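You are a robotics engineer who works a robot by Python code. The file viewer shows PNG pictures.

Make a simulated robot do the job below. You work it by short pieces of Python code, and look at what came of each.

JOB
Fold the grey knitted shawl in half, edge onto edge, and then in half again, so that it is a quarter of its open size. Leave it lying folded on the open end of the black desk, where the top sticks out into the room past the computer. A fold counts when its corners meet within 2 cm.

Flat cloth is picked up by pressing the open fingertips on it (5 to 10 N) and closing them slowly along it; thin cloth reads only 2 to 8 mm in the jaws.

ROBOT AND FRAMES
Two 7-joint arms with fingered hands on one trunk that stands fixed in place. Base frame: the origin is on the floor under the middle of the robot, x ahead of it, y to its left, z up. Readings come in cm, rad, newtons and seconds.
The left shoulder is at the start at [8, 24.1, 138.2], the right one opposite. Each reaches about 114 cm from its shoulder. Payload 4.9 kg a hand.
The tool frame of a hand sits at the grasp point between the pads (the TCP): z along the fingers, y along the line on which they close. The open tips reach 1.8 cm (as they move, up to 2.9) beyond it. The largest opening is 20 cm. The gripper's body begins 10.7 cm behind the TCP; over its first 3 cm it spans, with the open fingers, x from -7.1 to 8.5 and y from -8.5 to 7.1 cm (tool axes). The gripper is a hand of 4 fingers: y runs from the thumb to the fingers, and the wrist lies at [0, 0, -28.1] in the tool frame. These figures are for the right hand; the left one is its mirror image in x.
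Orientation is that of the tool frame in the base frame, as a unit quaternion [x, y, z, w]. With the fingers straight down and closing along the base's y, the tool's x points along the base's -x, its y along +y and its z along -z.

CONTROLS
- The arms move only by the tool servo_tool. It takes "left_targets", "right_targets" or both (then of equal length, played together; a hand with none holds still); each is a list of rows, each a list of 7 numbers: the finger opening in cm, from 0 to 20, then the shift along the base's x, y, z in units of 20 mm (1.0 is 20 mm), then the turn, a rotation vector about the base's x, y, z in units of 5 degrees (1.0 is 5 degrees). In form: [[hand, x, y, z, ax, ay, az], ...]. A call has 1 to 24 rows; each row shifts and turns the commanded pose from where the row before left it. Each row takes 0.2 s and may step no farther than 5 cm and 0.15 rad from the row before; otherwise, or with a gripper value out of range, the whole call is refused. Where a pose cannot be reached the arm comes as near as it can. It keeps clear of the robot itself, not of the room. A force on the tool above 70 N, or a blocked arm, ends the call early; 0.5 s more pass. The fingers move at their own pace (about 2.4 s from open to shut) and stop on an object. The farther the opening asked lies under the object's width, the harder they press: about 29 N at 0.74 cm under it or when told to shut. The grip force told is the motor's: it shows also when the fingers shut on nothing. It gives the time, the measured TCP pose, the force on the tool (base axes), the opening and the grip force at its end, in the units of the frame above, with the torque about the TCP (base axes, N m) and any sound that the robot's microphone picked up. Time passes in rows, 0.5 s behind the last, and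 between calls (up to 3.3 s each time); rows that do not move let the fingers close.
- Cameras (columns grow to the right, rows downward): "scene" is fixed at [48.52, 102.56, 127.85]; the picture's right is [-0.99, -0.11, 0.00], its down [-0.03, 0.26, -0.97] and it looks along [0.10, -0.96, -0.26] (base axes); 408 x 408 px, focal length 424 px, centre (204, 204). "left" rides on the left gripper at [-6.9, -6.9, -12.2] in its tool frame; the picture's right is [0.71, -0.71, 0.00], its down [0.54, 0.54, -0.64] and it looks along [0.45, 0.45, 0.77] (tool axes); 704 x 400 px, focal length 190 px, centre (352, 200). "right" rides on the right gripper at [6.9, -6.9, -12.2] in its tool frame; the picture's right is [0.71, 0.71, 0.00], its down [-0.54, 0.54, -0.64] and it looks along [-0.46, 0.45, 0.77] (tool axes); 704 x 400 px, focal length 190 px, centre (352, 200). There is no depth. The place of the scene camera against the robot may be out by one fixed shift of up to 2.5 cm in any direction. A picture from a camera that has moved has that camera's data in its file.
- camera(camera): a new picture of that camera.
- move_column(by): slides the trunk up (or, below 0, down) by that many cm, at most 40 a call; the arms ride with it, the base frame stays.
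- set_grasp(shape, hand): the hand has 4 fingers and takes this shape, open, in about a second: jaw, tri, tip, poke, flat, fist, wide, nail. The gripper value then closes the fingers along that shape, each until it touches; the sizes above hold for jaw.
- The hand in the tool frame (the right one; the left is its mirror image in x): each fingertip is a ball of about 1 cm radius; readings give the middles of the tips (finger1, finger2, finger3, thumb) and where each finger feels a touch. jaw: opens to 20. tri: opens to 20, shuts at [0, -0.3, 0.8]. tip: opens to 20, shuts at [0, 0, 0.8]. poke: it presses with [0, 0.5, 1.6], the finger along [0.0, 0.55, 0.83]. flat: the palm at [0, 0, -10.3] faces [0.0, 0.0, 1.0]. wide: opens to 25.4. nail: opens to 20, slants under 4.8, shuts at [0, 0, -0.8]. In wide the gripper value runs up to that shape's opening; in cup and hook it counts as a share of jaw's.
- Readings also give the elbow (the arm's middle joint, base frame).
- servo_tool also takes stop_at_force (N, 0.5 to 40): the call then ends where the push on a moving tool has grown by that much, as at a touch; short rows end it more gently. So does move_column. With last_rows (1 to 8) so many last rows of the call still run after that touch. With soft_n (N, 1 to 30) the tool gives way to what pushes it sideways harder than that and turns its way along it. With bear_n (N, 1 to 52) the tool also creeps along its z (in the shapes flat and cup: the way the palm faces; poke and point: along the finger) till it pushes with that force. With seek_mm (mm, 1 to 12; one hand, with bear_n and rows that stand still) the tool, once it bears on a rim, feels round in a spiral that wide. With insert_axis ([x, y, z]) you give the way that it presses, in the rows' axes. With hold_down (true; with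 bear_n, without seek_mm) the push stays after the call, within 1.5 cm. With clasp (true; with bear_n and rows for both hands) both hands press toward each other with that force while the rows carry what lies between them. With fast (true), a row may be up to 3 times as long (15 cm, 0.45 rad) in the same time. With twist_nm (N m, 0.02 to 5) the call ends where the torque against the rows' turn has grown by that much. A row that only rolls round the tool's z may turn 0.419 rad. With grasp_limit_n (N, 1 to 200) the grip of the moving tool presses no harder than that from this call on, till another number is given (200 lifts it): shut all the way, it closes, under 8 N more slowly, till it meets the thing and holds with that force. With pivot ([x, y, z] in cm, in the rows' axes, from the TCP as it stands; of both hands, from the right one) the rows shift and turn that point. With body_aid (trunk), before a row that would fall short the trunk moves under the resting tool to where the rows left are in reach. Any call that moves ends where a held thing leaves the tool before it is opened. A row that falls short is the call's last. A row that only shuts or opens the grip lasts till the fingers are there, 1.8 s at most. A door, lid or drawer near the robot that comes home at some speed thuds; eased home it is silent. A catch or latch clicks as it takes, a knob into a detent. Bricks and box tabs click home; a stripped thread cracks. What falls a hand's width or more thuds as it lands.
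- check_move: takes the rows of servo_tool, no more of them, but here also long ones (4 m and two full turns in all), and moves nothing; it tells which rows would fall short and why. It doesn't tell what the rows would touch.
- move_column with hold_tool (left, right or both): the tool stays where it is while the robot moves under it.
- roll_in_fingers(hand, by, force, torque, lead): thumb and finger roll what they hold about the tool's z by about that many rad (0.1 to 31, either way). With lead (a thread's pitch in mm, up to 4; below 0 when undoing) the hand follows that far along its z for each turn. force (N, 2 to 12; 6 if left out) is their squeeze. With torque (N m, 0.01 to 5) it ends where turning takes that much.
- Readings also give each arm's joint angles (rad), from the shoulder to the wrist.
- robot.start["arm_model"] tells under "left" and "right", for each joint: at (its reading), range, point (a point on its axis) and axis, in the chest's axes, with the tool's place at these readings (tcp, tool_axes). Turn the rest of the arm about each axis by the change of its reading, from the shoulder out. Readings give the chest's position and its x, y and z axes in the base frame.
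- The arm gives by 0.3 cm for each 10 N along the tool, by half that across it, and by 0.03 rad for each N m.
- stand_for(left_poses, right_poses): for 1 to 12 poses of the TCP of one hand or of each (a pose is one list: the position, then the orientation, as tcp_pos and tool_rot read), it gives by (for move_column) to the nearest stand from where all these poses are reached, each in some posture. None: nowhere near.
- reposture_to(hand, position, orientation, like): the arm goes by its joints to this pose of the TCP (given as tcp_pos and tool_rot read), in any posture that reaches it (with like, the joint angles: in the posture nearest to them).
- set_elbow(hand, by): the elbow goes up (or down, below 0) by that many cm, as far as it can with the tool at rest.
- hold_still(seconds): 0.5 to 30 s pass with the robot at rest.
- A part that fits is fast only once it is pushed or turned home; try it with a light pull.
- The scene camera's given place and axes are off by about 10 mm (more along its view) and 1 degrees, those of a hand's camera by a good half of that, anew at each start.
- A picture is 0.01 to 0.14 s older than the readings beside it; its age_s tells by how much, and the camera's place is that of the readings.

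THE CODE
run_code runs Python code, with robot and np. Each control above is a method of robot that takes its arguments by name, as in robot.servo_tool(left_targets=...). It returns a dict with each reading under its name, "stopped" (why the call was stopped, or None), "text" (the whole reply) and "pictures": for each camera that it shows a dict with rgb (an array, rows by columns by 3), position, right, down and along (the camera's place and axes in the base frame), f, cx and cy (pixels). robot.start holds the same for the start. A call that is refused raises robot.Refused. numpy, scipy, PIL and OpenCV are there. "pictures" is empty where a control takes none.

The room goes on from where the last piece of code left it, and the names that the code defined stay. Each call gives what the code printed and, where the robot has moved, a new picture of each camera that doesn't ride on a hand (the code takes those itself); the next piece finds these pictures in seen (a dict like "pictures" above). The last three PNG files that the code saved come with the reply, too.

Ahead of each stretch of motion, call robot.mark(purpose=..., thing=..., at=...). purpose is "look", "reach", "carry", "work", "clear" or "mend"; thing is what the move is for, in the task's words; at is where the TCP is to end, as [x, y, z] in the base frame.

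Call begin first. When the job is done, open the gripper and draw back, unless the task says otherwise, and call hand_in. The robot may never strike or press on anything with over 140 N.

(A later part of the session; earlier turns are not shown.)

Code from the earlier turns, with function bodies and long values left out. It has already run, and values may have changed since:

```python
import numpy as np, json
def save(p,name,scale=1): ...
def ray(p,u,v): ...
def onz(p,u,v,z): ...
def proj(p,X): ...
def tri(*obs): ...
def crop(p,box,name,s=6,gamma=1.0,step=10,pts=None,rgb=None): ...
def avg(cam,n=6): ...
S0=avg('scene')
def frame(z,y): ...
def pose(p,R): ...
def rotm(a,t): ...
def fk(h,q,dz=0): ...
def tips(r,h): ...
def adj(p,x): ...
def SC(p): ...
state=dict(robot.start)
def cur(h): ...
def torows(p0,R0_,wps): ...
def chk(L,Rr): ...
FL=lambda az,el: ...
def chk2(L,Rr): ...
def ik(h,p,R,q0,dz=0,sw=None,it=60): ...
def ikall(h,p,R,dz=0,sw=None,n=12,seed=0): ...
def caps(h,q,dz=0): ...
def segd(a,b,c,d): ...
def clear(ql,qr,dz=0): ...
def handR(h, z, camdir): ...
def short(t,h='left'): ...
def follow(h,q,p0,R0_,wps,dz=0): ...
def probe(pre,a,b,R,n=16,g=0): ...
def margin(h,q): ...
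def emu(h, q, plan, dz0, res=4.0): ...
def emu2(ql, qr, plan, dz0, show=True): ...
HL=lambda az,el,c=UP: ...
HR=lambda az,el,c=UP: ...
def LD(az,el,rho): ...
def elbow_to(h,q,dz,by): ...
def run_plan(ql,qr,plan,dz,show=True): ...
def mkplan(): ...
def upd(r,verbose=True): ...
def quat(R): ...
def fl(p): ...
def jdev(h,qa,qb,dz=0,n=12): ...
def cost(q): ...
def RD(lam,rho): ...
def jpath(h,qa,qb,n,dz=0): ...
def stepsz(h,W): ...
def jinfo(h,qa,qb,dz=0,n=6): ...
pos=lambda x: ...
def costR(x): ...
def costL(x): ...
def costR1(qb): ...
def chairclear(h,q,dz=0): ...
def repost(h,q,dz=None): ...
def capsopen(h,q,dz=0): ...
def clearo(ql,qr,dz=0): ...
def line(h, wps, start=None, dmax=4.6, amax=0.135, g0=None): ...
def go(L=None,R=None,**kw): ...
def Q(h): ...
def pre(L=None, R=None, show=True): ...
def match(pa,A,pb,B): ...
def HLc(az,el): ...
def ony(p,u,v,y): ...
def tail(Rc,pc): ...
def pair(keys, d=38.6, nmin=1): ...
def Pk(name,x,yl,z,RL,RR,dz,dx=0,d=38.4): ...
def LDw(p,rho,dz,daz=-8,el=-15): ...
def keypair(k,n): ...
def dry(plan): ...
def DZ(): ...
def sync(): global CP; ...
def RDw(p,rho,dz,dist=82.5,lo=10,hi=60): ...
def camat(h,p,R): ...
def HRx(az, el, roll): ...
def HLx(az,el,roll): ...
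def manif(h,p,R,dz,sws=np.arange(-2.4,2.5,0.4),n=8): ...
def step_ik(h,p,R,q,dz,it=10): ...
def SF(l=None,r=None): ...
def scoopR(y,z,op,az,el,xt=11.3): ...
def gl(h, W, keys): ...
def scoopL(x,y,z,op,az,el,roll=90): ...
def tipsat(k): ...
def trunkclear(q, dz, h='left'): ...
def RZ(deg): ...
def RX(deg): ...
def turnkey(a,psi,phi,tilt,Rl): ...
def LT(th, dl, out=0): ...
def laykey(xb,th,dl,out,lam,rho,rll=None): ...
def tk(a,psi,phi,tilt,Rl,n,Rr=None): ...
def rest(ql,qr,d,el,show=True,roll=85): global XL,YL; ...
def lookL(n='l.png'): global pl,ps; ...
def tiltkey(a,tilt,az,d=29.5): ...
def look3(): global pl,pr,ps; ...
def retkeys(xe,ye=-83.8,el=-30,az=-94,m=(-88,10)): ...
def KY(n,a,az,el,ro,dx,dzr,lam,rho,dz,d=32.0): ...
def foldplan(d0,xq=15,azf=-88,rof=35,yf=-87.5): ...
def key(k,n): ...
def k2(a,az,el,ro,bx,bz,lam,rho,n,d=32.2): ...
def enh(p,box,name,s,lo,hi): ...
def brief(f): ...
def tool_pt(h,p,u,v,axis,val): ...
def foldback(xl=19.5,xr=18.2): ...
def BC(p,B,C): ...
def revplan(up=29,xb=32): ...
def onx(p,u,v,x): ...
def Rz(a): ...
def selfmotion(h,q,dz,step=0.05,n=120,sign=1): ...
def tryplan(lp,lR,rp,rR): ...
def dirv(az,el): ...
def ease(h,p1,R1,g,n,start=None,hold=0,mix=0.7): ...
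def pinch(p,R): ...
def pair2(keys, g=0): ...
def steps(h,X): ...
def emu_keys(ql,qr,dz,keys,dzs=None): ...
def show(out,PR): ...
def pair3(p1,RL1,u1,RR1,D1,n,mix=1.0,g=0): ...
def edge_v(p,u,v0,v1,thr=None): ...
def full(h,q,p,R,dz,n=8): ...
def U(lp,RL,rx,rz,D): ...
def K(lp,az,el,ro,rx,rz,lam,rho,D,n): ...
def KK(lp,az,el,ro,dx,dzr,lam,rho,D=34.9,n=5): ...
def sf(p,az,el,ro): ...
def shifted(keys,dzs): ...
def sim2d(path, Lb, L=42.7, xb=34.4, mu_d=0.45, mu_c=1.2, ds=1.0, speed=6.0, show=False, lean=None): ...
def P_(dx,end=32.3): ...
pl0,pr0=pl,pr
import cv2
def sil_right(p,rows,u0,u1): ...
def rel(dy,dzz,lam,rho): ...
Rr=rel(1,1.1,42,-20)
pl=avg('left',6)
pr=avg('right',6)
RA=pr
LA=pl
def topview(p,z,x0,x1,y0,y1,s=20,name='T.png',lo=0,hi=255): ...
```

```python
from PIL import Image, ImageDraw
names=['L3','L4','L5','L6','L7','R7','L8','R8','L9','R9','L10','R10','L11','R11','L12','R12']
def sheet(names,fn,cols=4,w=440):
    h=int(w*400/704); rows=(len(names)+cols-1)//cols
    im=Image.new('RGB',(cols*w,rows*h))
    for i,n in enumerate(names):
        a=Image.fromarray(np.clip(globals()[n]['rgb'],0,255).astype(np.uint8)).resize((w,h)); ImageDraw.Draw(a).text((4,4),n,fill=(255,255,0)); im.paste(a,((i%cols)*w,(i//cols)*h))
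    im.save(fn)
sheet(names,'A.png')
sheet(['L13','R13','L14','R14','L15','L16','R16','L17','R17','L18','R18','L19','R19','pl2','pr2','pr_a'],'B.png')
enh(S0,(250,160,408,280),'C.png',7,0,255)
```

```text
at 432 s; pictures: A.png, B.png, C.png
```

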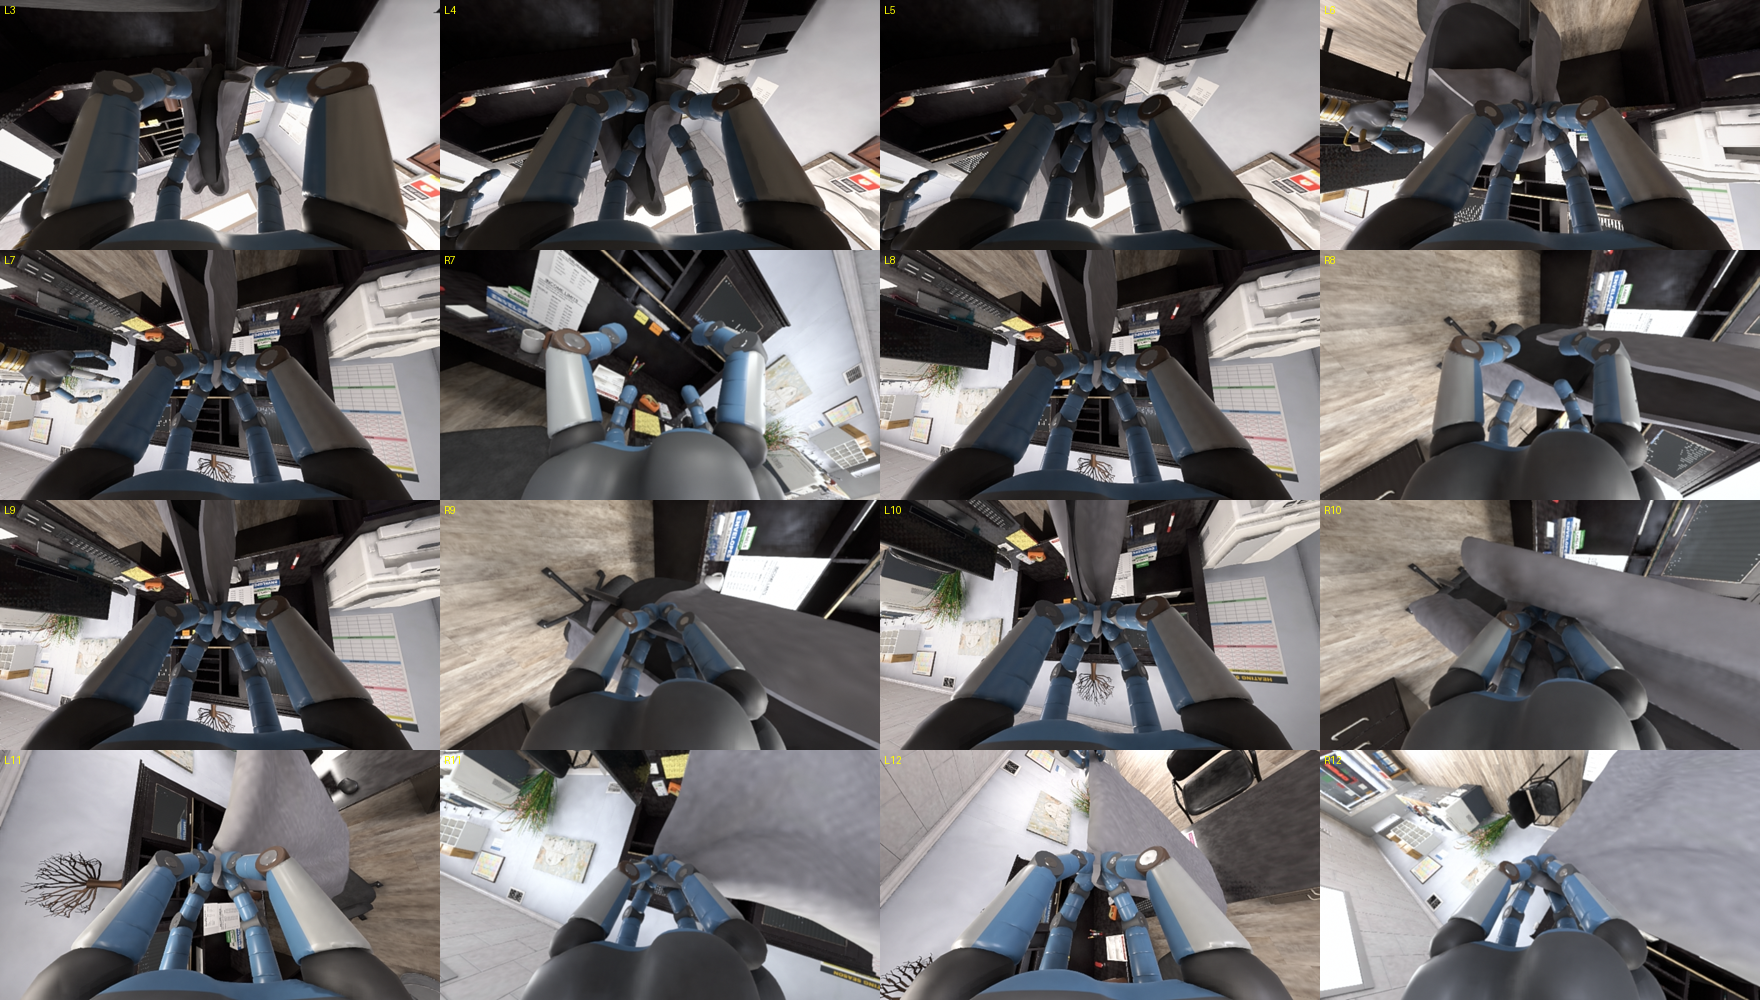

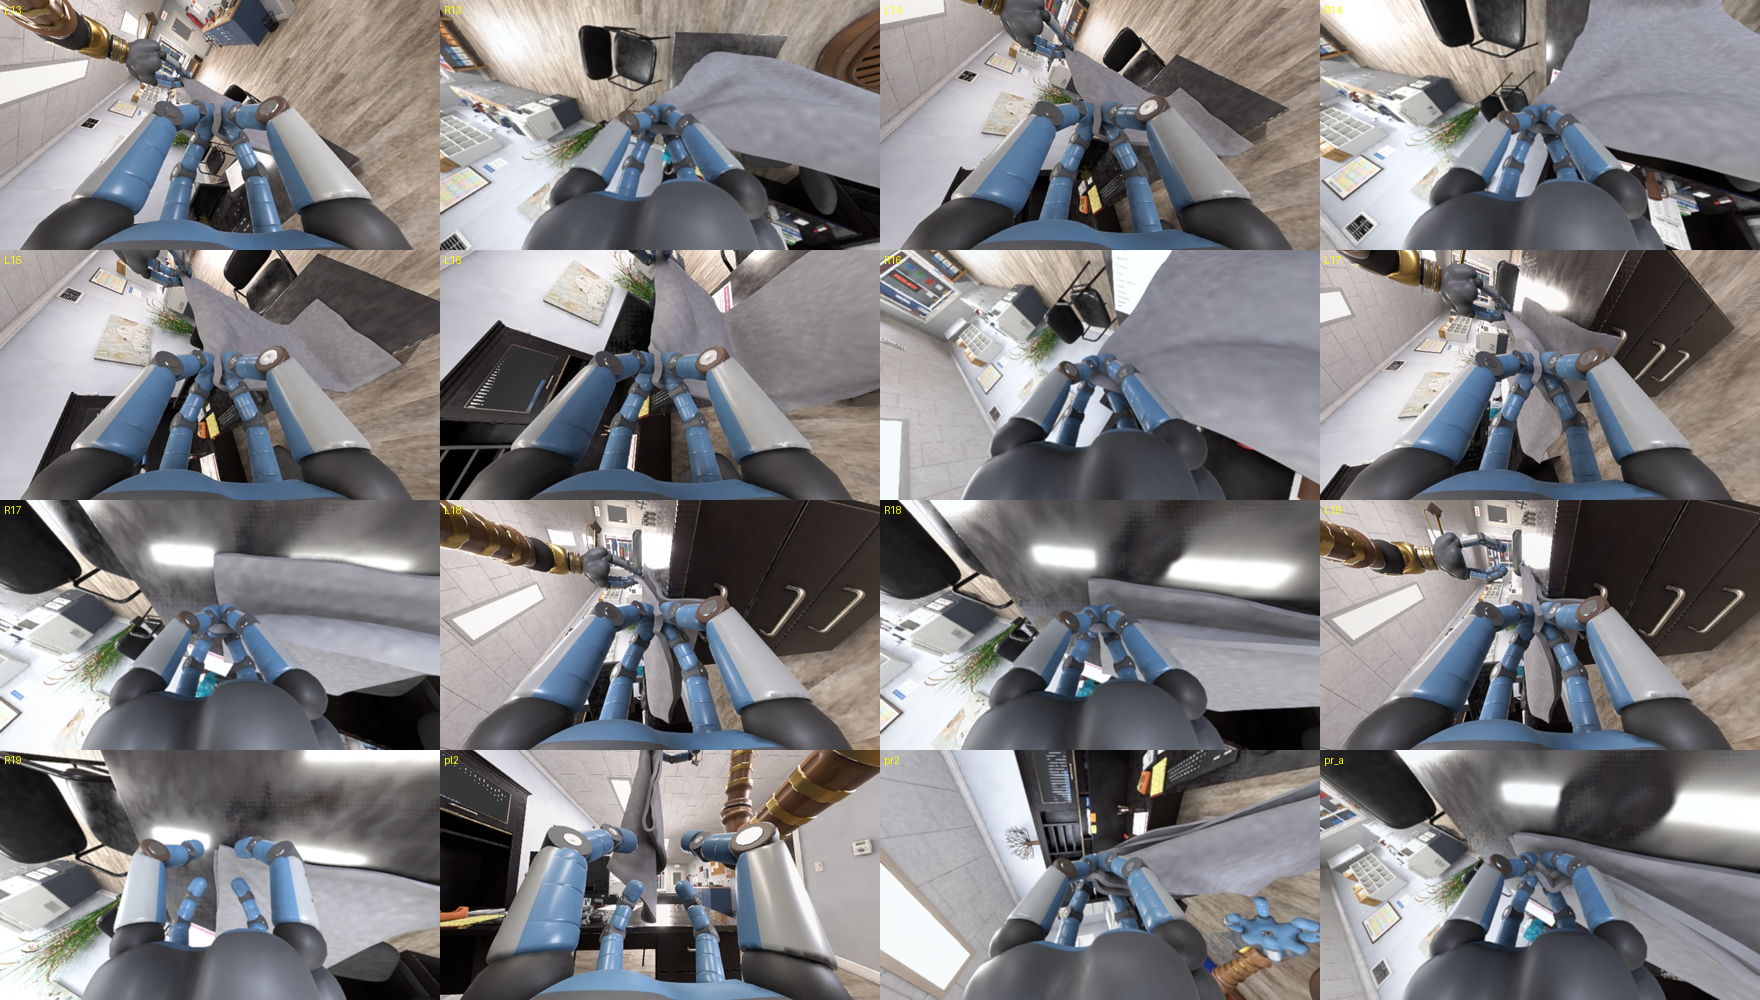

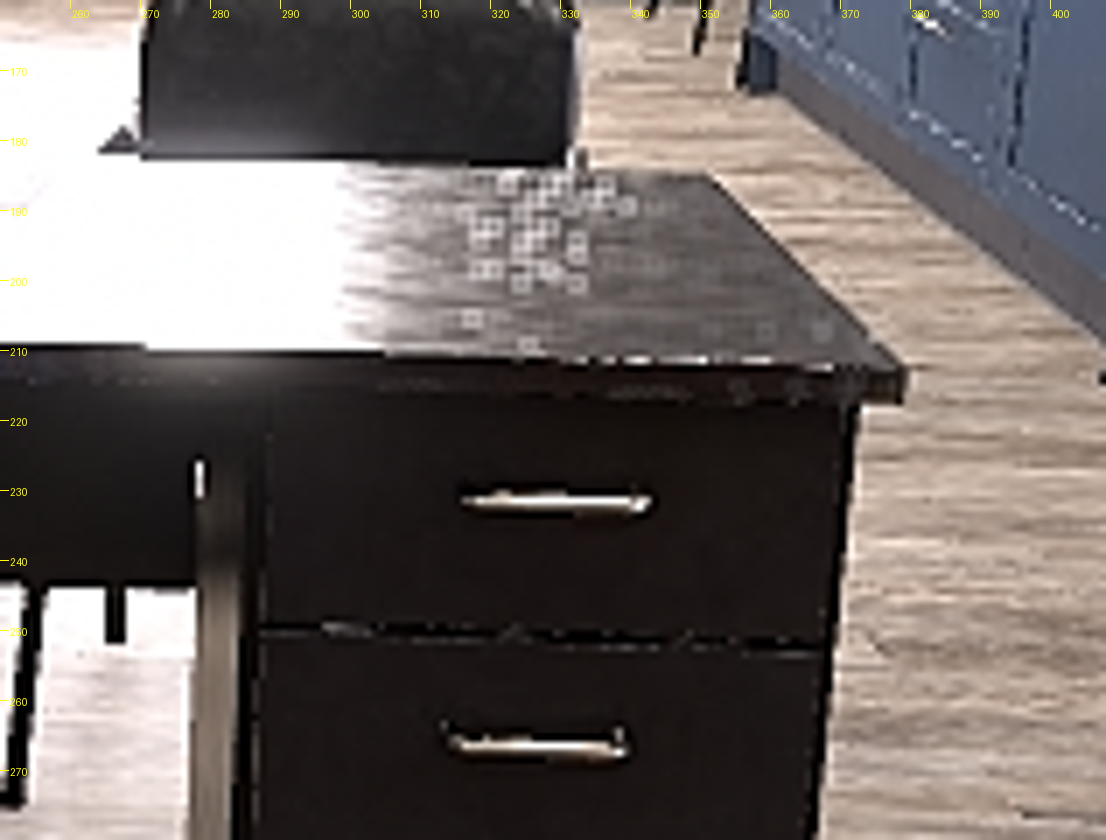

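```python
print('after release fold'); 
for (u,v) in sil_right(LA,range(112,134,5),460,480): print((u,v),onz(LA,u,v,78).round(1))
topview(pl0,76.6,26,42,-130,-84,22,'T.png',20,230);
topview(LA,77.8,26,42,-130,-84,22,'T2.png',20,230);
a=np.hstack([np.array(Image.open('T.png')),np.array(Image.open('T2.png'))]); Image.fromarray(a).save('T.png')
import os; os.remove('T2.png')
```

```text
after release fold
(np.float64(468.0), 112.5) [  10.5 -125.6   78. ]
(np.float64(468.0), 117.5) [  10.8 -122.7   78. ]
(np.float64(468.0), 122.5) [  11.1 -120.    78. ]
(np.float64(469.0), 127.5) [  11.1 -117.7   78. ]
(np.float64(470.0), 132.5) [  11.1 -115.5   78. ]
at 432 s; pictures: T.png
```

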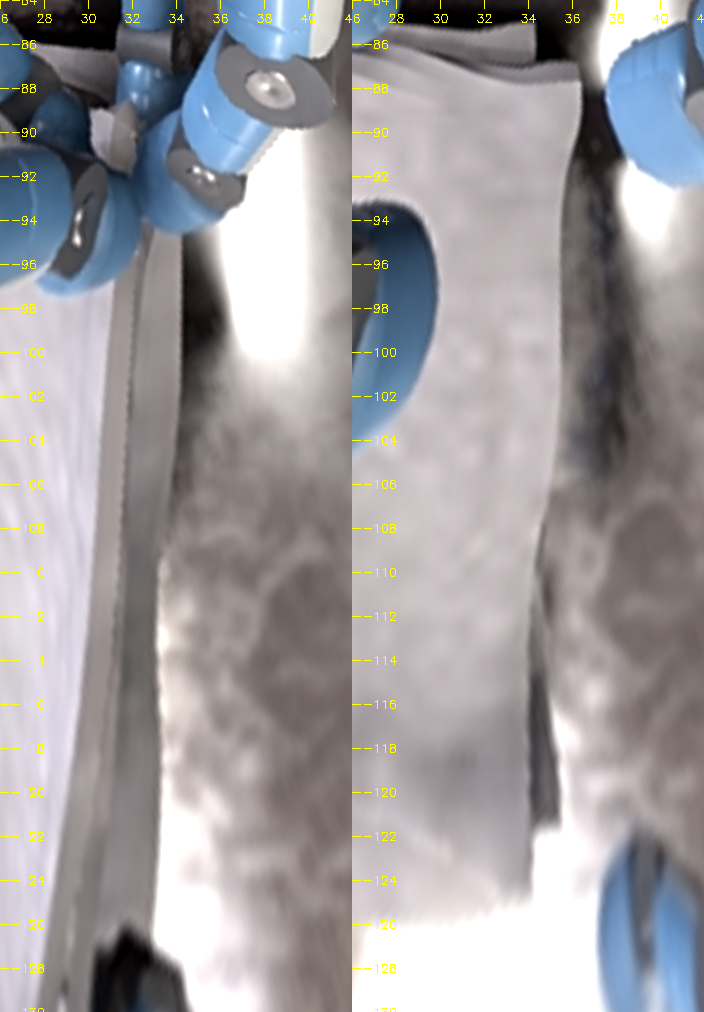

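```python
# left reach
for (x,z) in [(35,83),(33,83),(31,83),(35,86),(30,86)]:
    out=[]
    for y in (-86,-86.5,-87,-87.5,-88,-88.5,-89):
        az=np.degrees(np.arctan2(y-23.6,x-8.2)); el=np.degrees(np.arctan2(z-99.4,np.hypot(y-23.6,x-8.2)))
        q,e=step_ik('left',np.array([x,y,z],float),HLx(az,el-3,-18),Q('left'),DZ())
        for _ in range(3): q,e=step_ik('left',np.array([x,y,z],float),HLx(az,el-3,-18),q,DZ())
        out.append((y,round(e,2),round(q[3],2)))
    print(x,z,out)
```

```text
35 83 [(-86, 0.01, np.float64(0.41)), (-86.5, 0.03, np.float64(0.25)), (-87, 1.2, np.float64(0.07)), (-87.5, 3.08, np.float64(0.06)), (-88, 3.08, np.float64(0.06)), (-88.5, 3.08, np.float64(0.06)), (-89, 3.2, np.float64(0.06))]
33 83 [(-86, 0.04, np.float64(0.49)), (-86.5, 0.01, np.float64(0.4)), (-87, 0.05, np.float64(0.23)), (-87.5, 1.55, np.float64(0.06)), (-88, 3.18, np.float64(0.06)), (-88.5, 3.18, np.float64(0.06)), (-89, 3.18, np.float64(0.06))]
31 83 [(-86, 0.02, np.float64(0.55)), (-86.5, 0.05, np.float64(0.49)), (-87, 0.01, np.float64(0.39)), (-87.5, 0.09, np.float64(0.19)), (-88, 1.38, np.float64(0.06)), (-88.5, 3.27, np.float64(0.06)), (-89, 3.27, np.float64(0.06))]
35 86 [(-86, 0.05, np.float64(0.48)), (-86.5, 0.01, np.float64(0.38)), (-87, 0.1, np.float64(0.19)), (-87.5, 1.14, np.float64(0.06)), (-88, 3.12, np.float64(0.06)), (-88.5, 3.1, np.float64(0.06)), (-89, 3.13, np.float64(0.06))]
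30 86 [(-86, 0.0, np.float64(0.62)), (-86.5, 0.02, np.float64(0.56)), (-87, 0.04, np.float64(0.5)), (-87.5, 0.01, np.float64(0.41)), (-88, 0.04, np.float64(0.25)), (-88.5, 1.68, np.float64(0.07)), (-89, 3.32, np.float64(0.06))]
at 432 s; pictures: none, as the robot has not moved
```

```python
pL,RL=cur('left')
for lam,rho,yy,zl in [(10,-45,-93,87),(0,-45,-93,87),(20,-40,-93,87),(10,-45,-96,87),(-10,-40,-93,87)]:
    Rp=RD(lam,rho); M=np.array([35.5,yy,78.4]); t=M-0.85*Rp[:,2]
    Rl=RD(lam,rho+10); t2=np.array([30,yy,zl])-0.85*Rl[:,2]
    Rr=line('right',[(t+[1.5,0,4],Rp,4,8),(t,Rp,4,2),(t,Rp,0,1),(t2,Rl,0,4),(t2,Rl,0,4)])
    Lr=[(pL,RL,7)]*15+line('left',[([30.5,-87,83.5],HLx(-78,-14,-25),5,4)])
    print(lam,rho,yy); pre(Lr,Rr); print(steps('right',Rr))
```

```text
10 -45 -93
left 19 [-1.36  1.28 -0.08  0.4   0.   -0.35  2.87] e0.05 (0.13, 7) [ 17. -20.  90.]
right 19 [ 1.59  1.96 -1.88  1.24  1.6  -1.89 -1.33] e0.05 (0.03, 6) [ 11. -67. 114.]
clear (np.float64(0.1), 'up', 'sh') | left hand would fall short: row 19 (row 19: the arm would meet the other arm; short by 1.3 cm and 0.017 rad; no clear posture reaches the last pose from here; with body_aid the robot looks for a place from which the rows are in reach)
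(3.44, 0.088)
0 -45 -93
left 19 [-1.36  1.28 -0.08  0.4   0.   -0.35  2.87] e0.05 (0.13, 7) [ 17. -20.  90.]
right 19 [ 1.44  2.04 -2.21  1.    1.94 -1.84 -1.47] e0.01 (0.03, 6) [ 17. -65. 117.]
clear (np.float64(0.1), 'up', 'sh') | left hand would fall short: row 19 (row 19: the arm would meet the other arm; short by 1.3 cm and 0.017 rad; no clear posture reaches the last pose from here; with body_aid the robot looks for a place from which the rows are in reach)
(3.42, 0.106)
20 -40 -93
left 19 [-1.36  1.28 -0.08  0.4   0.   -0.35  2.87] e0.05 (0.13, 7) [ 17. -20.  90.]
right 19 [ 1.71  2.   -1.83  1.47  1.53 -1.74 -1.22] e0.05 (0.16, 1) [  6. -66. 117.]
clear (np.float64(-0.1), 'fing', 'fing') | left hand would fall short: row 19 (row 19: the arm would meet the other arm; short by 1.0 cm and 0.017 rad; no clear posture reaches the last pose from here; with body_aid the robot looks for a place from which the rows are in reach)
(3.45, 0.065)
10 -45 -96
left 19 [-1.36  1.28 -0.08  0.4   0.   -0.35  2.87] e0.05 (0.13, 7) [ 17. -20.  90.]
right 19 [ 1.56  1.91 -1.87  1.11  1.54 -1.89 -1.42] e0.05 (0.04, 6) [ 12. -67. 113.]
clear (np.float64(0.1), 'cam', 'fo') | left hand would fall short: row 19 (row 19: the arm would meet the other arm; short by 1.3 cm and 0.017 rad; no clear posture reaches the last pose from here; with body_aid the robot looks for a place from which the rows are in reach)
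(3.06, 0.088)
-10 -40 -93
left 19 [-1.36  1.28 -0.08  0.4   0.   -0.35  2.87] e0.05 (0.13, 7) [ 17. -20.  90.]
right 19 [ 1.35  2.01 -2.43  0.77  2.22 -1.88 -1.63] e1.61 (0.03, 3) [ 20. -65. 115.]
clear (np.float64(-2.3), 'fo', 'up') | left hand would fall short: row 19 (row 19: the arm would meet the other arm; short by 1.3 cm and 0.017 rad; no clear posture reaches the last pose from here; with body_aid the robot looks for a place from which the rows are in reach)
right hand would fall short: row 6, 7, 8 (row 6: the arm is stretched; short by 2.1 cm and 0.087 rad; another posture of the arm reaches the last pose; with body_aid the robot looks for a place from which the rows are in reach)
(3.4, 0.121)
at 432 s; pictures: scene
```

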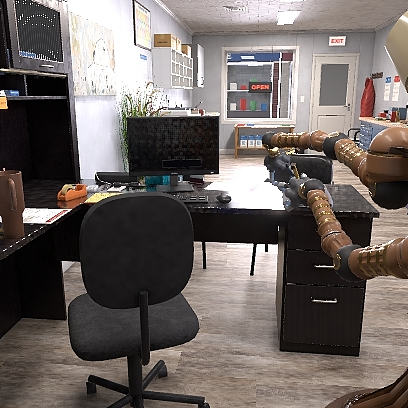

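```python
import re
def short(t):
    t=t.replace('\n',' ')
    if 'every row' in t: return 'ok'
    m=re.findall(r'(left|right) hand would fall short: row ([\d, ]+) \(row \d+: ([^;]*); short by ([\d.]+)',t)
    return ';'.join(f"{a[0]}{b.split(',')[0]}:{'arm' if 'other arm' in c else 'str' if 'stretch' in c else c[:25]}{d}" for a,b,c,d in m) or t[:100]
lam,rho,yy,zl=15,-42,-93,87
Rp=RD(lam,rho); t=np.array([35.5,yy,78.4])-0.85*Rp[:,2]
for x in (31.5,32.5,33.5,34.5):
  for z in (82.5,):
    Rl=RD(lam,rho+10); t2=np.array([x,yy,zl])-0.85*Rl[:,2]
    Rr=line('right',[(t+[1.5,0,4],Rp,4,4),(t2,Rl,0,2),(t2,Rl,0,3)])
    out=[]
    for y in (-86,-86.5,-87):
        Lr=[(pL,RL,7)]*6+line('left',[([x,y,z],HLx(-78,-14,-22),5,3)])
        out.append((y,short(chk2(Lr,Rr))))
    print(x,z,out)
```

```text
31.5 82.5 [(-86, 'ok'), (-86.5, 'l9:arm0.7'), (-87, 'l9:str1.2')]
32.5 82.5 [(-86, 'ok'), (-86.5, 'l9:arm0.8'), (-87, 'l9:arm1.5')]
33.5 82.5 [(-86, 'l9:arm0.5'), (-86.5, 'l9:str1.0'), (-87, 'l9:arm1.5')]
34.5 82.5 [(-86, 'l9:arm0.7'), (-86.5, 'l9:arm1.3'), (-87, 'l9:arm1.8')]
at 432 s; pictures: scene
```

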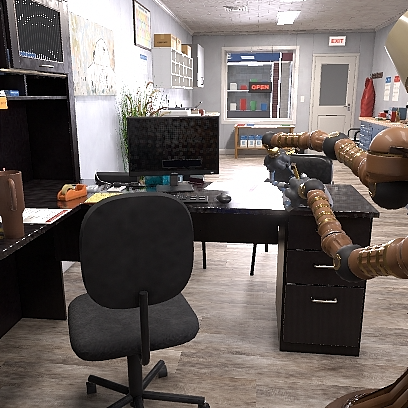

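```python
Rp=RD(0,-38); zt=Rp[:,2]
def T_of(M,R): return np.array(M,float)-0.85*R[:,2]
p,R=cur('right')
pre_t=T_of([36.4,-93,80.6],Rp)
X=ease('right',pre_t,Rp,4.5,13)
# keep the path arched above the cloth
X=[(a+np.array([1.0,0,3.0])*np.sin(np.pi*((i+1)/13))**1.0*((i+1)/13),b,g) for i,(a,b,g) in enumerate(X)]
X=[(a,b,8-(3.5*min(1,(i+1)/9))) for i,(a,b,g) in enumerate(X)]
pre(None,X); print(steps('right',X)); print([x[0].round(1) for x in X])
```

```text
left 13 [-1.26  1.01 -0.15  0.99  0.1  -0.7   2.7 ] e0.00 (0.3, 7) [ 20. -15.  79.]
right 13 [ 1.32  1.79 -2.    0.78  1.64 -1.98 -1.45] e0.05 (0.03, 6) [ 23. -66. 107.]
clear (np.float64(2.7), 'cam', 'fo') | every row is in reach
(2.83, 0.082)
[array([  34.9, -119.1,   85.5]), array([  35.1, -117.6,   85.5]), array([  35.3, -115.6,   85.4]), array([  35.6, -113.3,   85.3]), array([  35.9, -110.7,   85.2]), array([  36.2, -107.9,   85.1]), array([  36.5, -105.1,   84.8]), array([  36.8, -102.4,   84.5]), array([ 37. , -99.8,  84.1]), array([ 37.1, -97.4,  83.5]), array([ 37.1, -95.5,  82.8]), array([ 37.1, -93.9,  82.1]), array([ 36.9, -93. ,  81.3])]
at 432 s; pictures: scene
```

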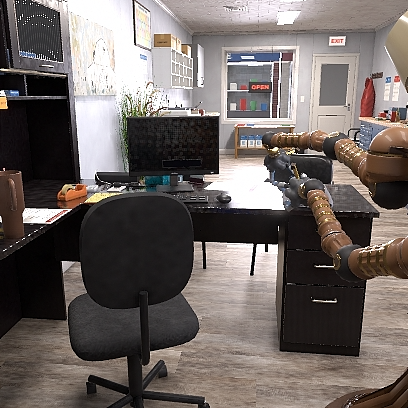

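```python
for lam,rho in [(0,-38),(3,-36),(5,-35)]:
    Rp=RD(lam,rho); pre_t=T_of([36.4,-93,80.6],Rp)
    X=ease('right',pre_t,Rp,4.5,13)
    X=[(a+np.array([1.0,0,3.0])*np.sin(np.pi*((i+1)/13))*((i+1)/13),b,8-(3.5*min(1,(i+1)/9))) for i,(a,b,g) in enumerate(X)]
    Y=X+[(T_of(m,Rp),Rp,0) for m in ([35.4,-93,78.1],[34.2,-93,78.3],[34.2,-91.5,80],[33,-91,83])]+[(T_of([32,-91,86],RD(8,-30)),RD(8,-30),0)]
    print(lam,rho); pre(None,Y); 
    q=emu('right',Q('right'),[(w[0],w[1],DZ(),1) for w in Y],DZ()); print([round(x[-1][0][5],2) for x in q])
```

```text
0 -38
left 18 [-1.26  1.01 -0.15  0.99  0.1  -0.7   2.7 ] e0.00 (0.3, 7) [ 20. -15.  79.]
right 18 [ 1.6   1.98 -1.89  1.27  1.7  -1.83 -1.28] e0.05 (0.03, 6) [ 11. -66. 115.]
clear (np.float64(1.9), 'cam', 'fo') | every row is in reach
[np.float64(-1.22), np.float64(-1.28), np.float64(-1.35), np.float64(-1.43), np.float64(-1.51), np.float64(-1.6), np.float64(-1.69), np.float64(-1.77), np.float64(-1.85), np.float64(-1.91), np.float64(-1.96), np.float64(-1.98), np.float64(-1.98), np.float64(-1.95), np.float64(-1.94), np.float64(-1.96), np.float64(-1.98), np.float64(-1.83)]
3 -36
left 18 [-1.26  1.01 -0.15  0.99  0.1  -0.7   2.7 ] e0.00 (0.3, 7) [ 20. -15.  79.]
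right 18 [ 1.62  1.92 -1.8   1.27  1.63 -1.89 -1.27] e0.05 (0.03, 6) [ 10. -67. 113.]
clear (np.float64(2.7), 'cam', 'fo') | every row is in reach
[np.float64(-1.22), np.float64(-1.27), np.float64(-1.34), np.float64(-1.42), np.float64(-1.5), np.float64(-1.58), np.float64(-1.66), np.float64(-1.74), np.float64(-1.81), np.float64(-1.87), np.float64(-1.91), np.float64(-1.94), np.float64(-1.96), np.float64(-1.93), np.float64(-1.93), np.float64(-1.95), np.float64(-1.97), np.float64(-1.89)]
5 -35
left 18 [-1.26  1.01 -0.15  0.99  0.1  -0.7   2.7 ] e0.00 (0.3, 7) [ 20. -15.  79.]
right 18 [ 1.62  1.93 -1.8   1.27  1.63 -1.88 -1.27] e0.05 (0.07, 6) [ 10. -67. 113.]
clear (np.float64(3.2), 'cam', 'fo') | every row is in reach
[np.float64(-1.22), np.float64(-1.27), np.float64(-1.33), np.float64(-1.41), np.float64(-1.49), np.float64(-1.57), np.float64(-1.65), np.float64(-1.72), np.float64(-1.78), np.float64(-1.84), np.float64(-1.88), np.float64(-1.91), np.float64(-1.92), np.float64(-1.9), np.float64(-1.89), np.float64(-1.91), np.float64(-1.94), np.float64(-1.88)]
at 432 s; pictures: scene
```

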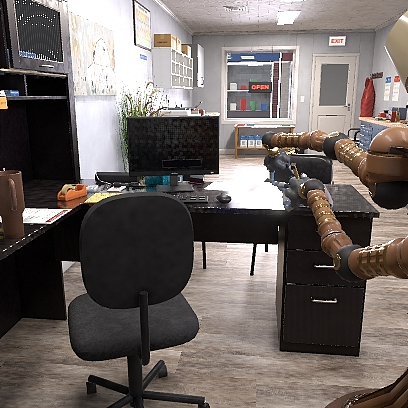

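```python
Rp=RD(3,-36); pre_t=T_of([36.4,-93,80.6],Rp)
X=ease('right',pre_t,Rp,4.5,13)
X=[(a+np.array([1.0,0,3.0])*np.sin(np.pi*((i+1)/13))*((i+1)/13),b,8-(3.5*min(1,(i+1)/9))) for i,(a,b,g) in enumerate(X)]
robot.mark(purpose='mend',thing='grey knitted shawl',at=[float(v) for v in pre_t])
r=go(None,X)
pl=avg('left',6); pr=avg('right',6)
save(pl,'L.png',2); save(pr,'R.png',2)
print(tips(state,'right')); print(pr['position'])
```

```text
t 435.9 stopped None dz -39.1
  left [32.23, -80.01, 84.23] q [-1.26  1.01 -0.15  0.99  0.1  -0.7   2.7 ] el [19.25, -14.22, 79.18] w 6.96 gf 0.1 F [0.8, -1.0, -0.1]
  right [37.03, -92.93, 81.24] q [ 1.38  1.82 -1.97  0.91  1.63 -1.93 -1.4 ] el [19.99, -66.22, 108.66] w 4.55 gf 0.2 F [0.2, 0.0, -0.5]
   ["right joints allow a turn about the tool's z of: [4.363, -1.571]", 'stops so far: 1']
[[ 34.62 -90.67  81.86]
 [ 38.35 -90.73  79.27]
 [ 38.46 -95.24  79.36]
 [ 34.77 -95.2   82.14]]
[ 36.14 -92.35  96.9 ]
at 436 s; pictures: scene, L.png, R.png
```

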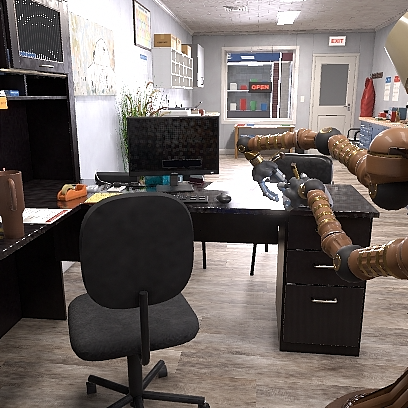

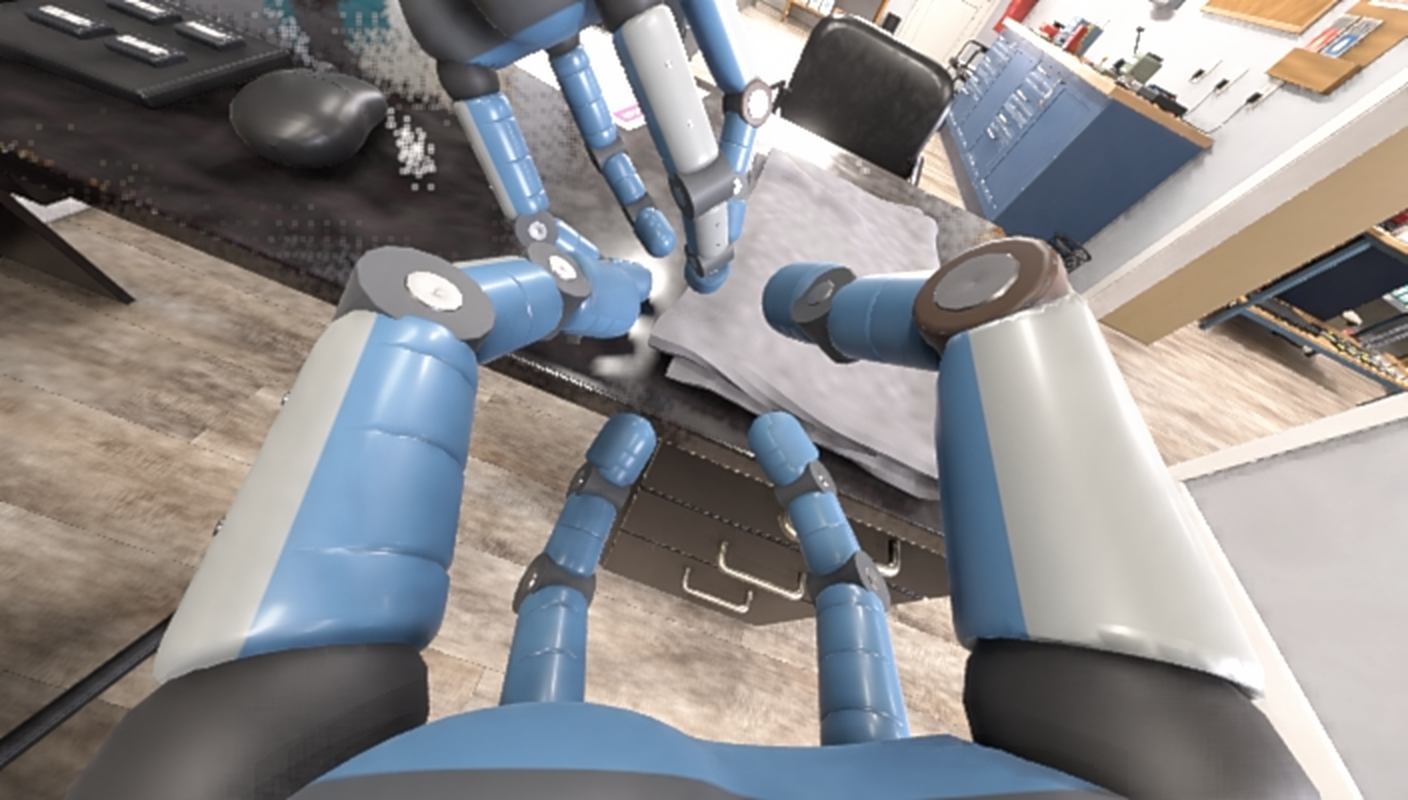

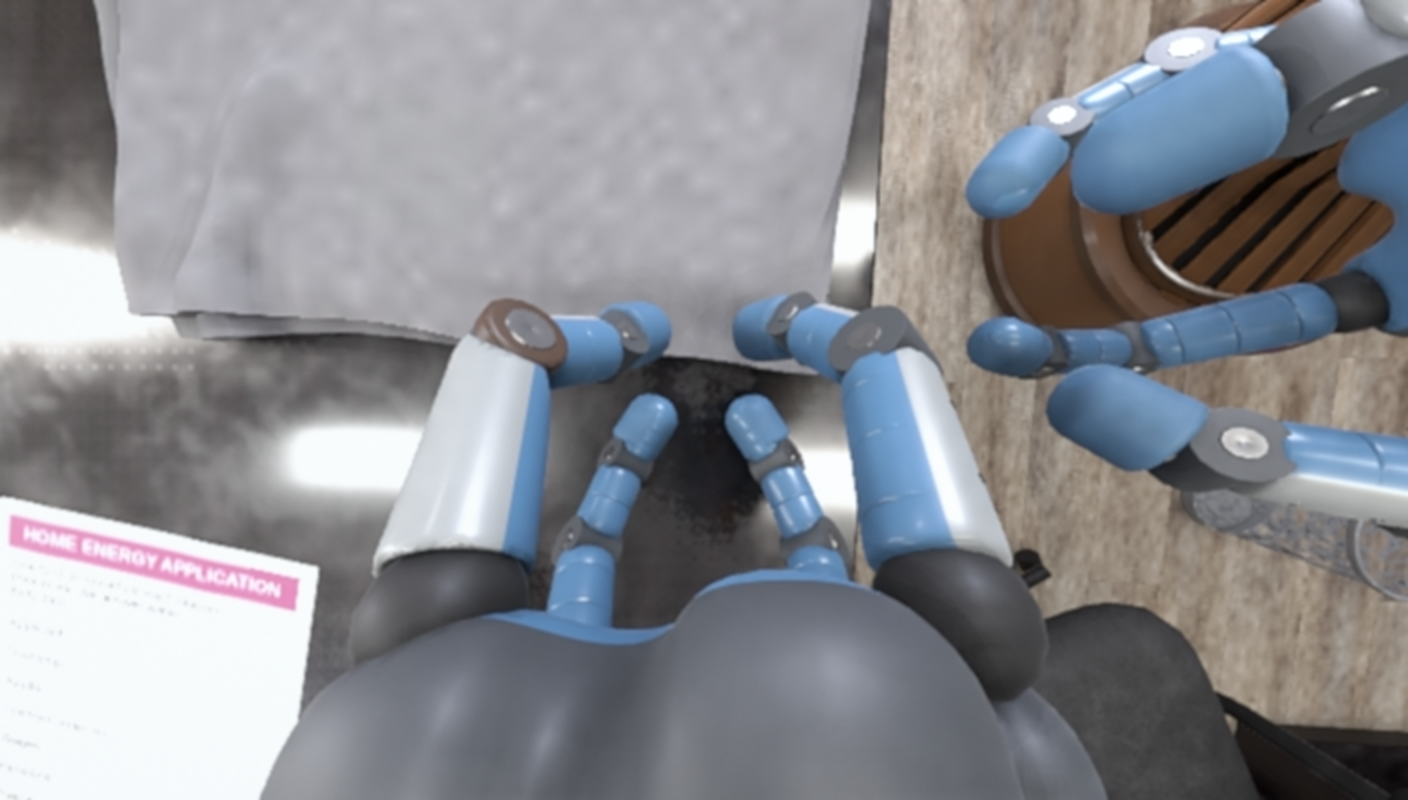

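```python
RB=pr; LB=pl
enh(pr,(45,110,175,190),'R1.png',10,30,230)
enh(pr,(300,120,440,230),'R2.png',8,30,230)
topview(pr,77.7,20,42,-130,-82,22,'T.png',20,230);
```

```text
at 436 s; pictures: R1.png, R2.png, T.png
```

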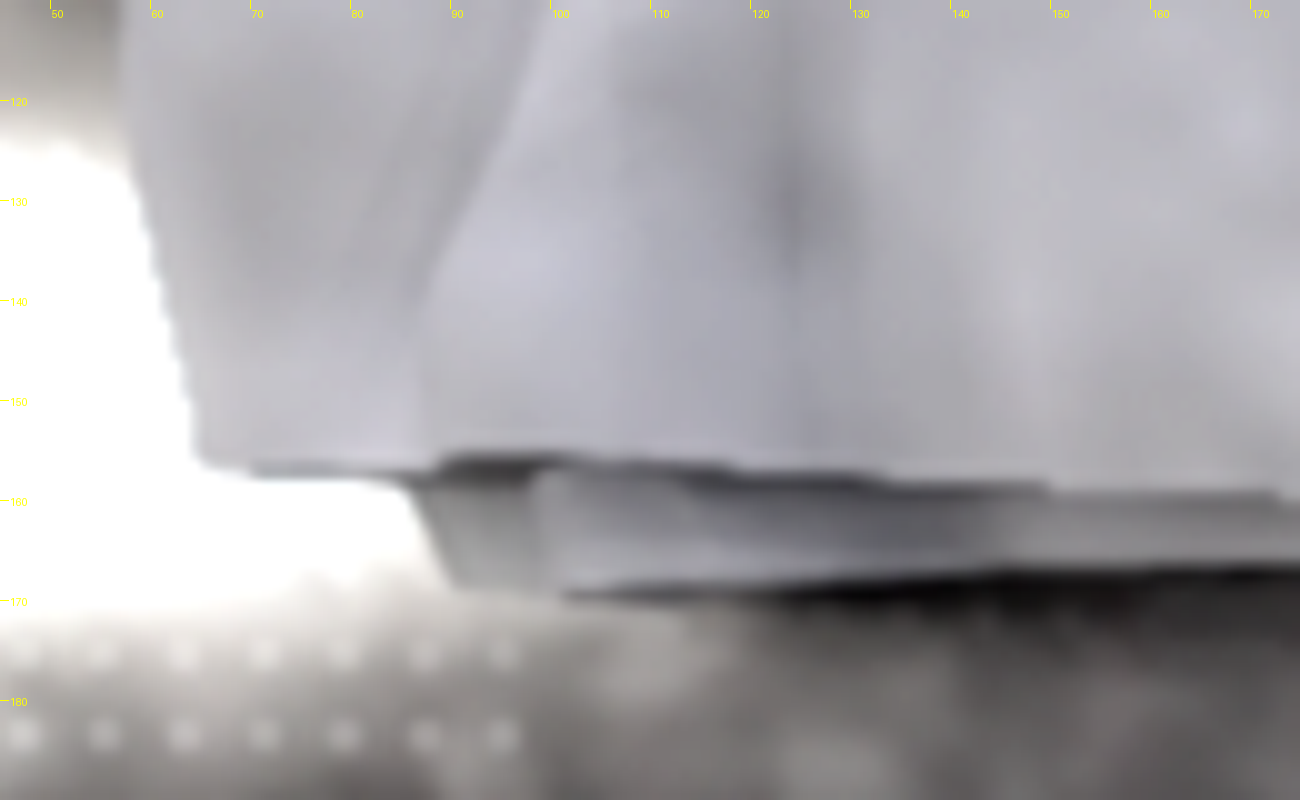

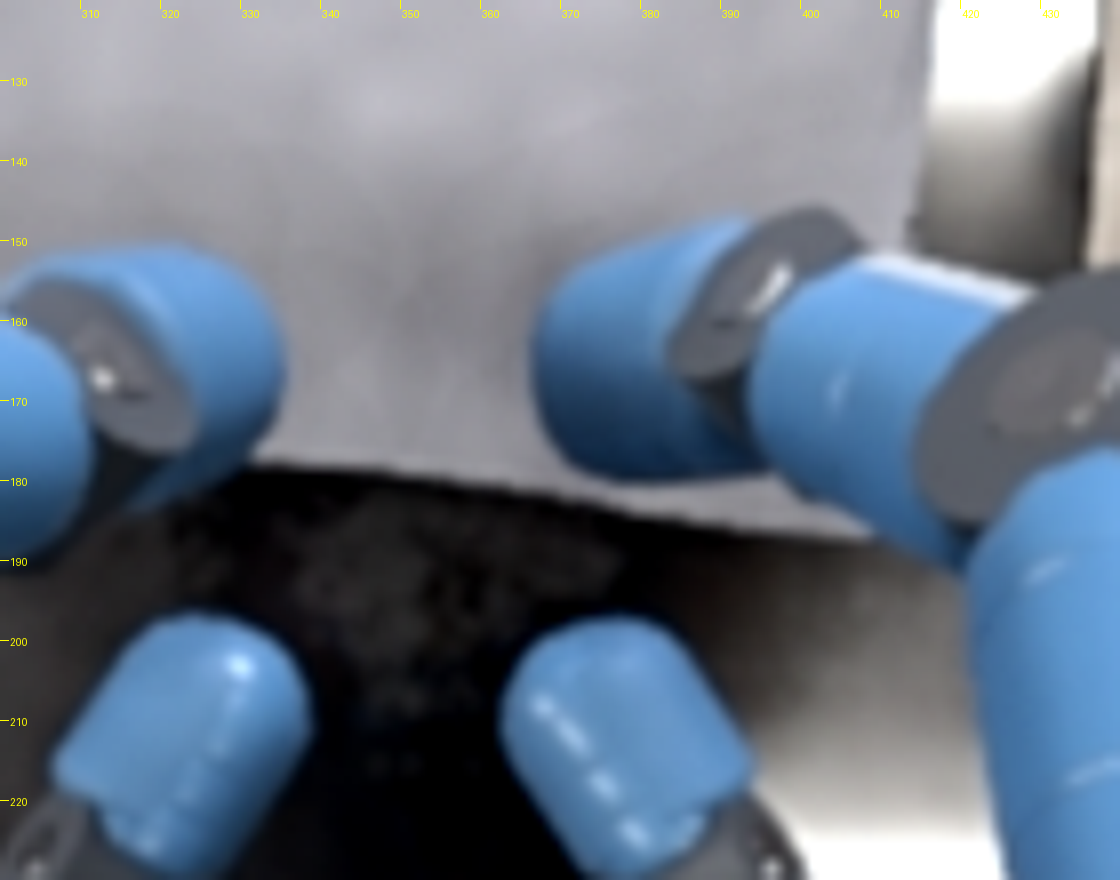

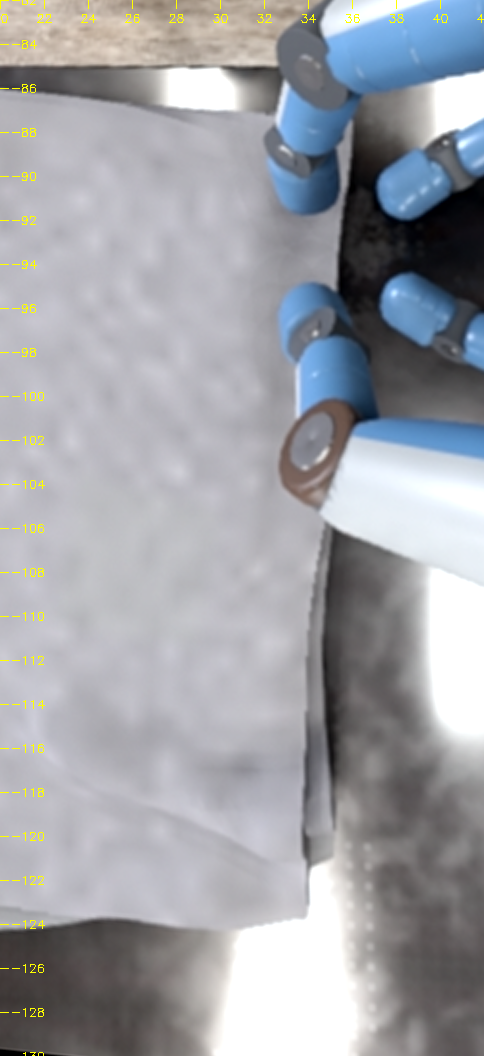

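```python
print('T4',tri((RA,361,163),(RB,64.7,156.5)),tri((RA,361,163),(RB,64.7,156.5),(LA,385.7,74)))
print('T3',tri((RA,370,173.3),(RB,90,168.7)),tri((RA,370,173.3),(RB,90,168.7),(LA,378.3,76.3)))
print('T3 bump',tri((RA,391,190),(RB,100,169)))
print('T4 bump',tri((RA,392,182),(RB,90,155.5)),tri((RA,388,179.5),(RB,88,155.5)))
print('edge',[onz(RB,u,v,77.8).round(2) for u,v in [(332,178),(350,179),(370,182),(390,185.5),(408,187.3)]])
print('edgeL',[onz(LB,u,v,77.8).round(2) for u,v in [(325.5,167),(329,160),(334,154),(340,149)]])
print('ridge',[onz(RB,u,v,77.3).round(2) for u,v in [(415,147),(417,110),(422,80),(428,40),(435,2)]])
print('desk edge',[onz(RB,u,v,75.6).round(2) for u,v in [(436,150),(440,90),(445,5)]])
print('paper',onz(RB,159,283.5,75.6).round(2),onz(RA,384.5,279,75.6).round(2),onz(LA,314,64.5,75.6).round(2),tri((RB,159,283.5),(RA,384.5,279)))
```

```text
T4 (array([  34.1, -125.7,   76.7]), [0.35, 0.35]) (array([  34.1, -125.2,   77.4]), [0.28, 0.54, 0.28])
T3 (array([  35.3, -124.8,   75.4]), [0.34, 0.34]) (array([  35.3, -124.1,   76.4]), [0.26, 0.7, 0.54])
T3 bump (array([  35.4, -120.1,   77.7]), [0.29, 0.29])
T4 bump (array([  34.1, -119.9,   78.6]), [0.35, 0.35]) (array([  34.1, -120.6,   78.3]), [0.38, 0.38])
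edge [array([ 35.32, -95.15,  77.8 ]), array([ 35.37, -93.34,  77.8 ]), array([ 35.61, -91.33,  77.8 ]), array([ 35.89, -89.33,  77.8 ]), array([ 36.01, -87.55,  77.8 ])]
edgeL [array([ 36.27, -87.73,  77.8 ]), array([ 36.3 , -89.18,  77.8 ]), array([ 36.08, -90.67,  77.8 ]), array([ 35.66, -92.16,  77.8 ])]
ridge [array([ 31.96, -86.94,  77.3 ]), array([ 28.36, -86.94,  77.3 ]), array([ 25.5 , -86.62,  77.3 ]), array([ 21.79, -86.26,  77.3 ]), array([ 18.37, -85.8 ,  77.3 ])]
desk edge [array([ 31.86, -84.2 ,  75.6 ]), array([ 25.58, -84.17,  75.6 ]), array([ 17.12, -84.2 ,  75.6 ])]
paper [  48.57 -116.2    75.6 ] [  49.09 -117.57   75.6 ] [  49.96 -117.47   75.6 ] (array([  49.5, -117.7,   74.6]), [0.36, 0.36])
at 436 s; pictures: none, as the robot has not moved
```

```python
p,R=cur('right'); M0=tips(state,'right').mean(0); off=p-M0
def atM(x,y,z): return np.array([x,y,z])+off
y0=M0[1]
X=[(atM(36.2,y0,79.9),R,4.5),(atM(35.8,y0,79.0),R,4.5),(atM(35.5,y0,78.4),R,4.5),(atM(35.35,y0,78.15),R,4.5),(atM(35.1,y0,78.03),R,3.9),(atM(34.85,y0,77.95),R,3.4),(atM(34.65,y0,78.05),R,2.8),(atM(34.45,y0,78.2),R,2.2),(atM(34.25,y0,78.35),R,1.5),(atM(34.2,y0,78.4),R,0.7),(atM(34.2,y0,78.4),R,0)]
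pre(None,X)
robot.mark(purpose='mend',thing='grey knitted shawl',at=[float(v) for v in X[-1][0]])
r=go(None,X,grasp_limit_n=15)
pl=avg('left',6); pr=avg('right',6)
enh(pl,(280,100,420,230),'L1.png',8,20,230); save(pr,'R.png',2)
print(tips(state,'right')); print(r['text'][-900:])
```

```text
left 11 [-1.26  1.01 -0.15  0.99  0.1  -0.7   2.7 ] e0.00 (0.3, 7) [ 19. -15.  78.]
right 11 [ 1.43  1.81 -1.97  0.99  1.63 -1.9  -1.36] e0.01 (0.08, 6) [ 18. -67. 108.]
clear (np.float64(3.1), 'cam', 'fo') | every row is in reach
t 438.7 stopped None dz -39.1
  left [32.23, -80.0, 84.24] q [-1.26  1.01 -0.15  0.99  0.1  -0.7   2.7 ] el [19.25, -14.22, 79.18] w 6.96 gf 0.0 F [-0.4, -0.8, -0.5]
  right [34.63, -93.17, 78.95] q [ 1.44  1.81 -1.96  0.99  1.61 -1.9  -1.36] el [17.27, -67.1, 108.24] w 0.02 gf 0.0 F [0.2, 0.7, 0.8]
   ["right joints allow a turn about the tool's z of: [4.363, -1.571]", 'stops so far: 1']
[[ 33.25 -92.37  78.58]
 [ 34.86 -92.39  77.56]
 [ 34.81 -94.11  77.69]
 [ 33.45 -94.08  78.7 ]]
e: 0.0
left_shape: jaw
left_fingertips: [[-4.37, 0.0, 0.81], [0.06, 4.34, 0.81], [4.45, 0.05, 0.75], [0.06, -4.54, 0.83]]
left_joint angles: [-1.265, 1.014, -0.147, 0.991, 0.099, -0.696, 2.704]
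left_elbow: [19.25, -14.22, 79.18]
right_tcp_pos: [34.63, -93.17, 78.95]
right_tool_rot: [0.357, 0.881, -0.14, -0.276]
right_ft_force: [0.2, 0.7, 0.8]
right_wrist_torque: [-0.02, 0.0, 0.05]
right_gripper_width: 0.02
right_finger_force: 0.0
right_shape: jaw
right_fingertips: [[1.24, -0.04, 1.07], [-0.12, 1.29, 0.95], [-1.26, 0.0, 0.96], [-0.04, -1.19, 0.94]]
right_joint angles: [1.44, 1.806, -1.958, 0.991, 1.613, -1.899, -1.363]
right_elbow: [17.27, -67.1, 108.24]
right joints allow a turn about the tool's z of: [4.363, -1.571]
trunk travel left (down, up): [-1.0, 83.0]
chest position: [0.22, -0.56, 99.01]
chest axes: [[1.0, 0.0, -0.0025], [0.0, 1.0, 0.0055], [0.0025, -0.0055, 1.0]]
stops so far: 1
at 439 s; pictures: scene, L1.png, R.png
```

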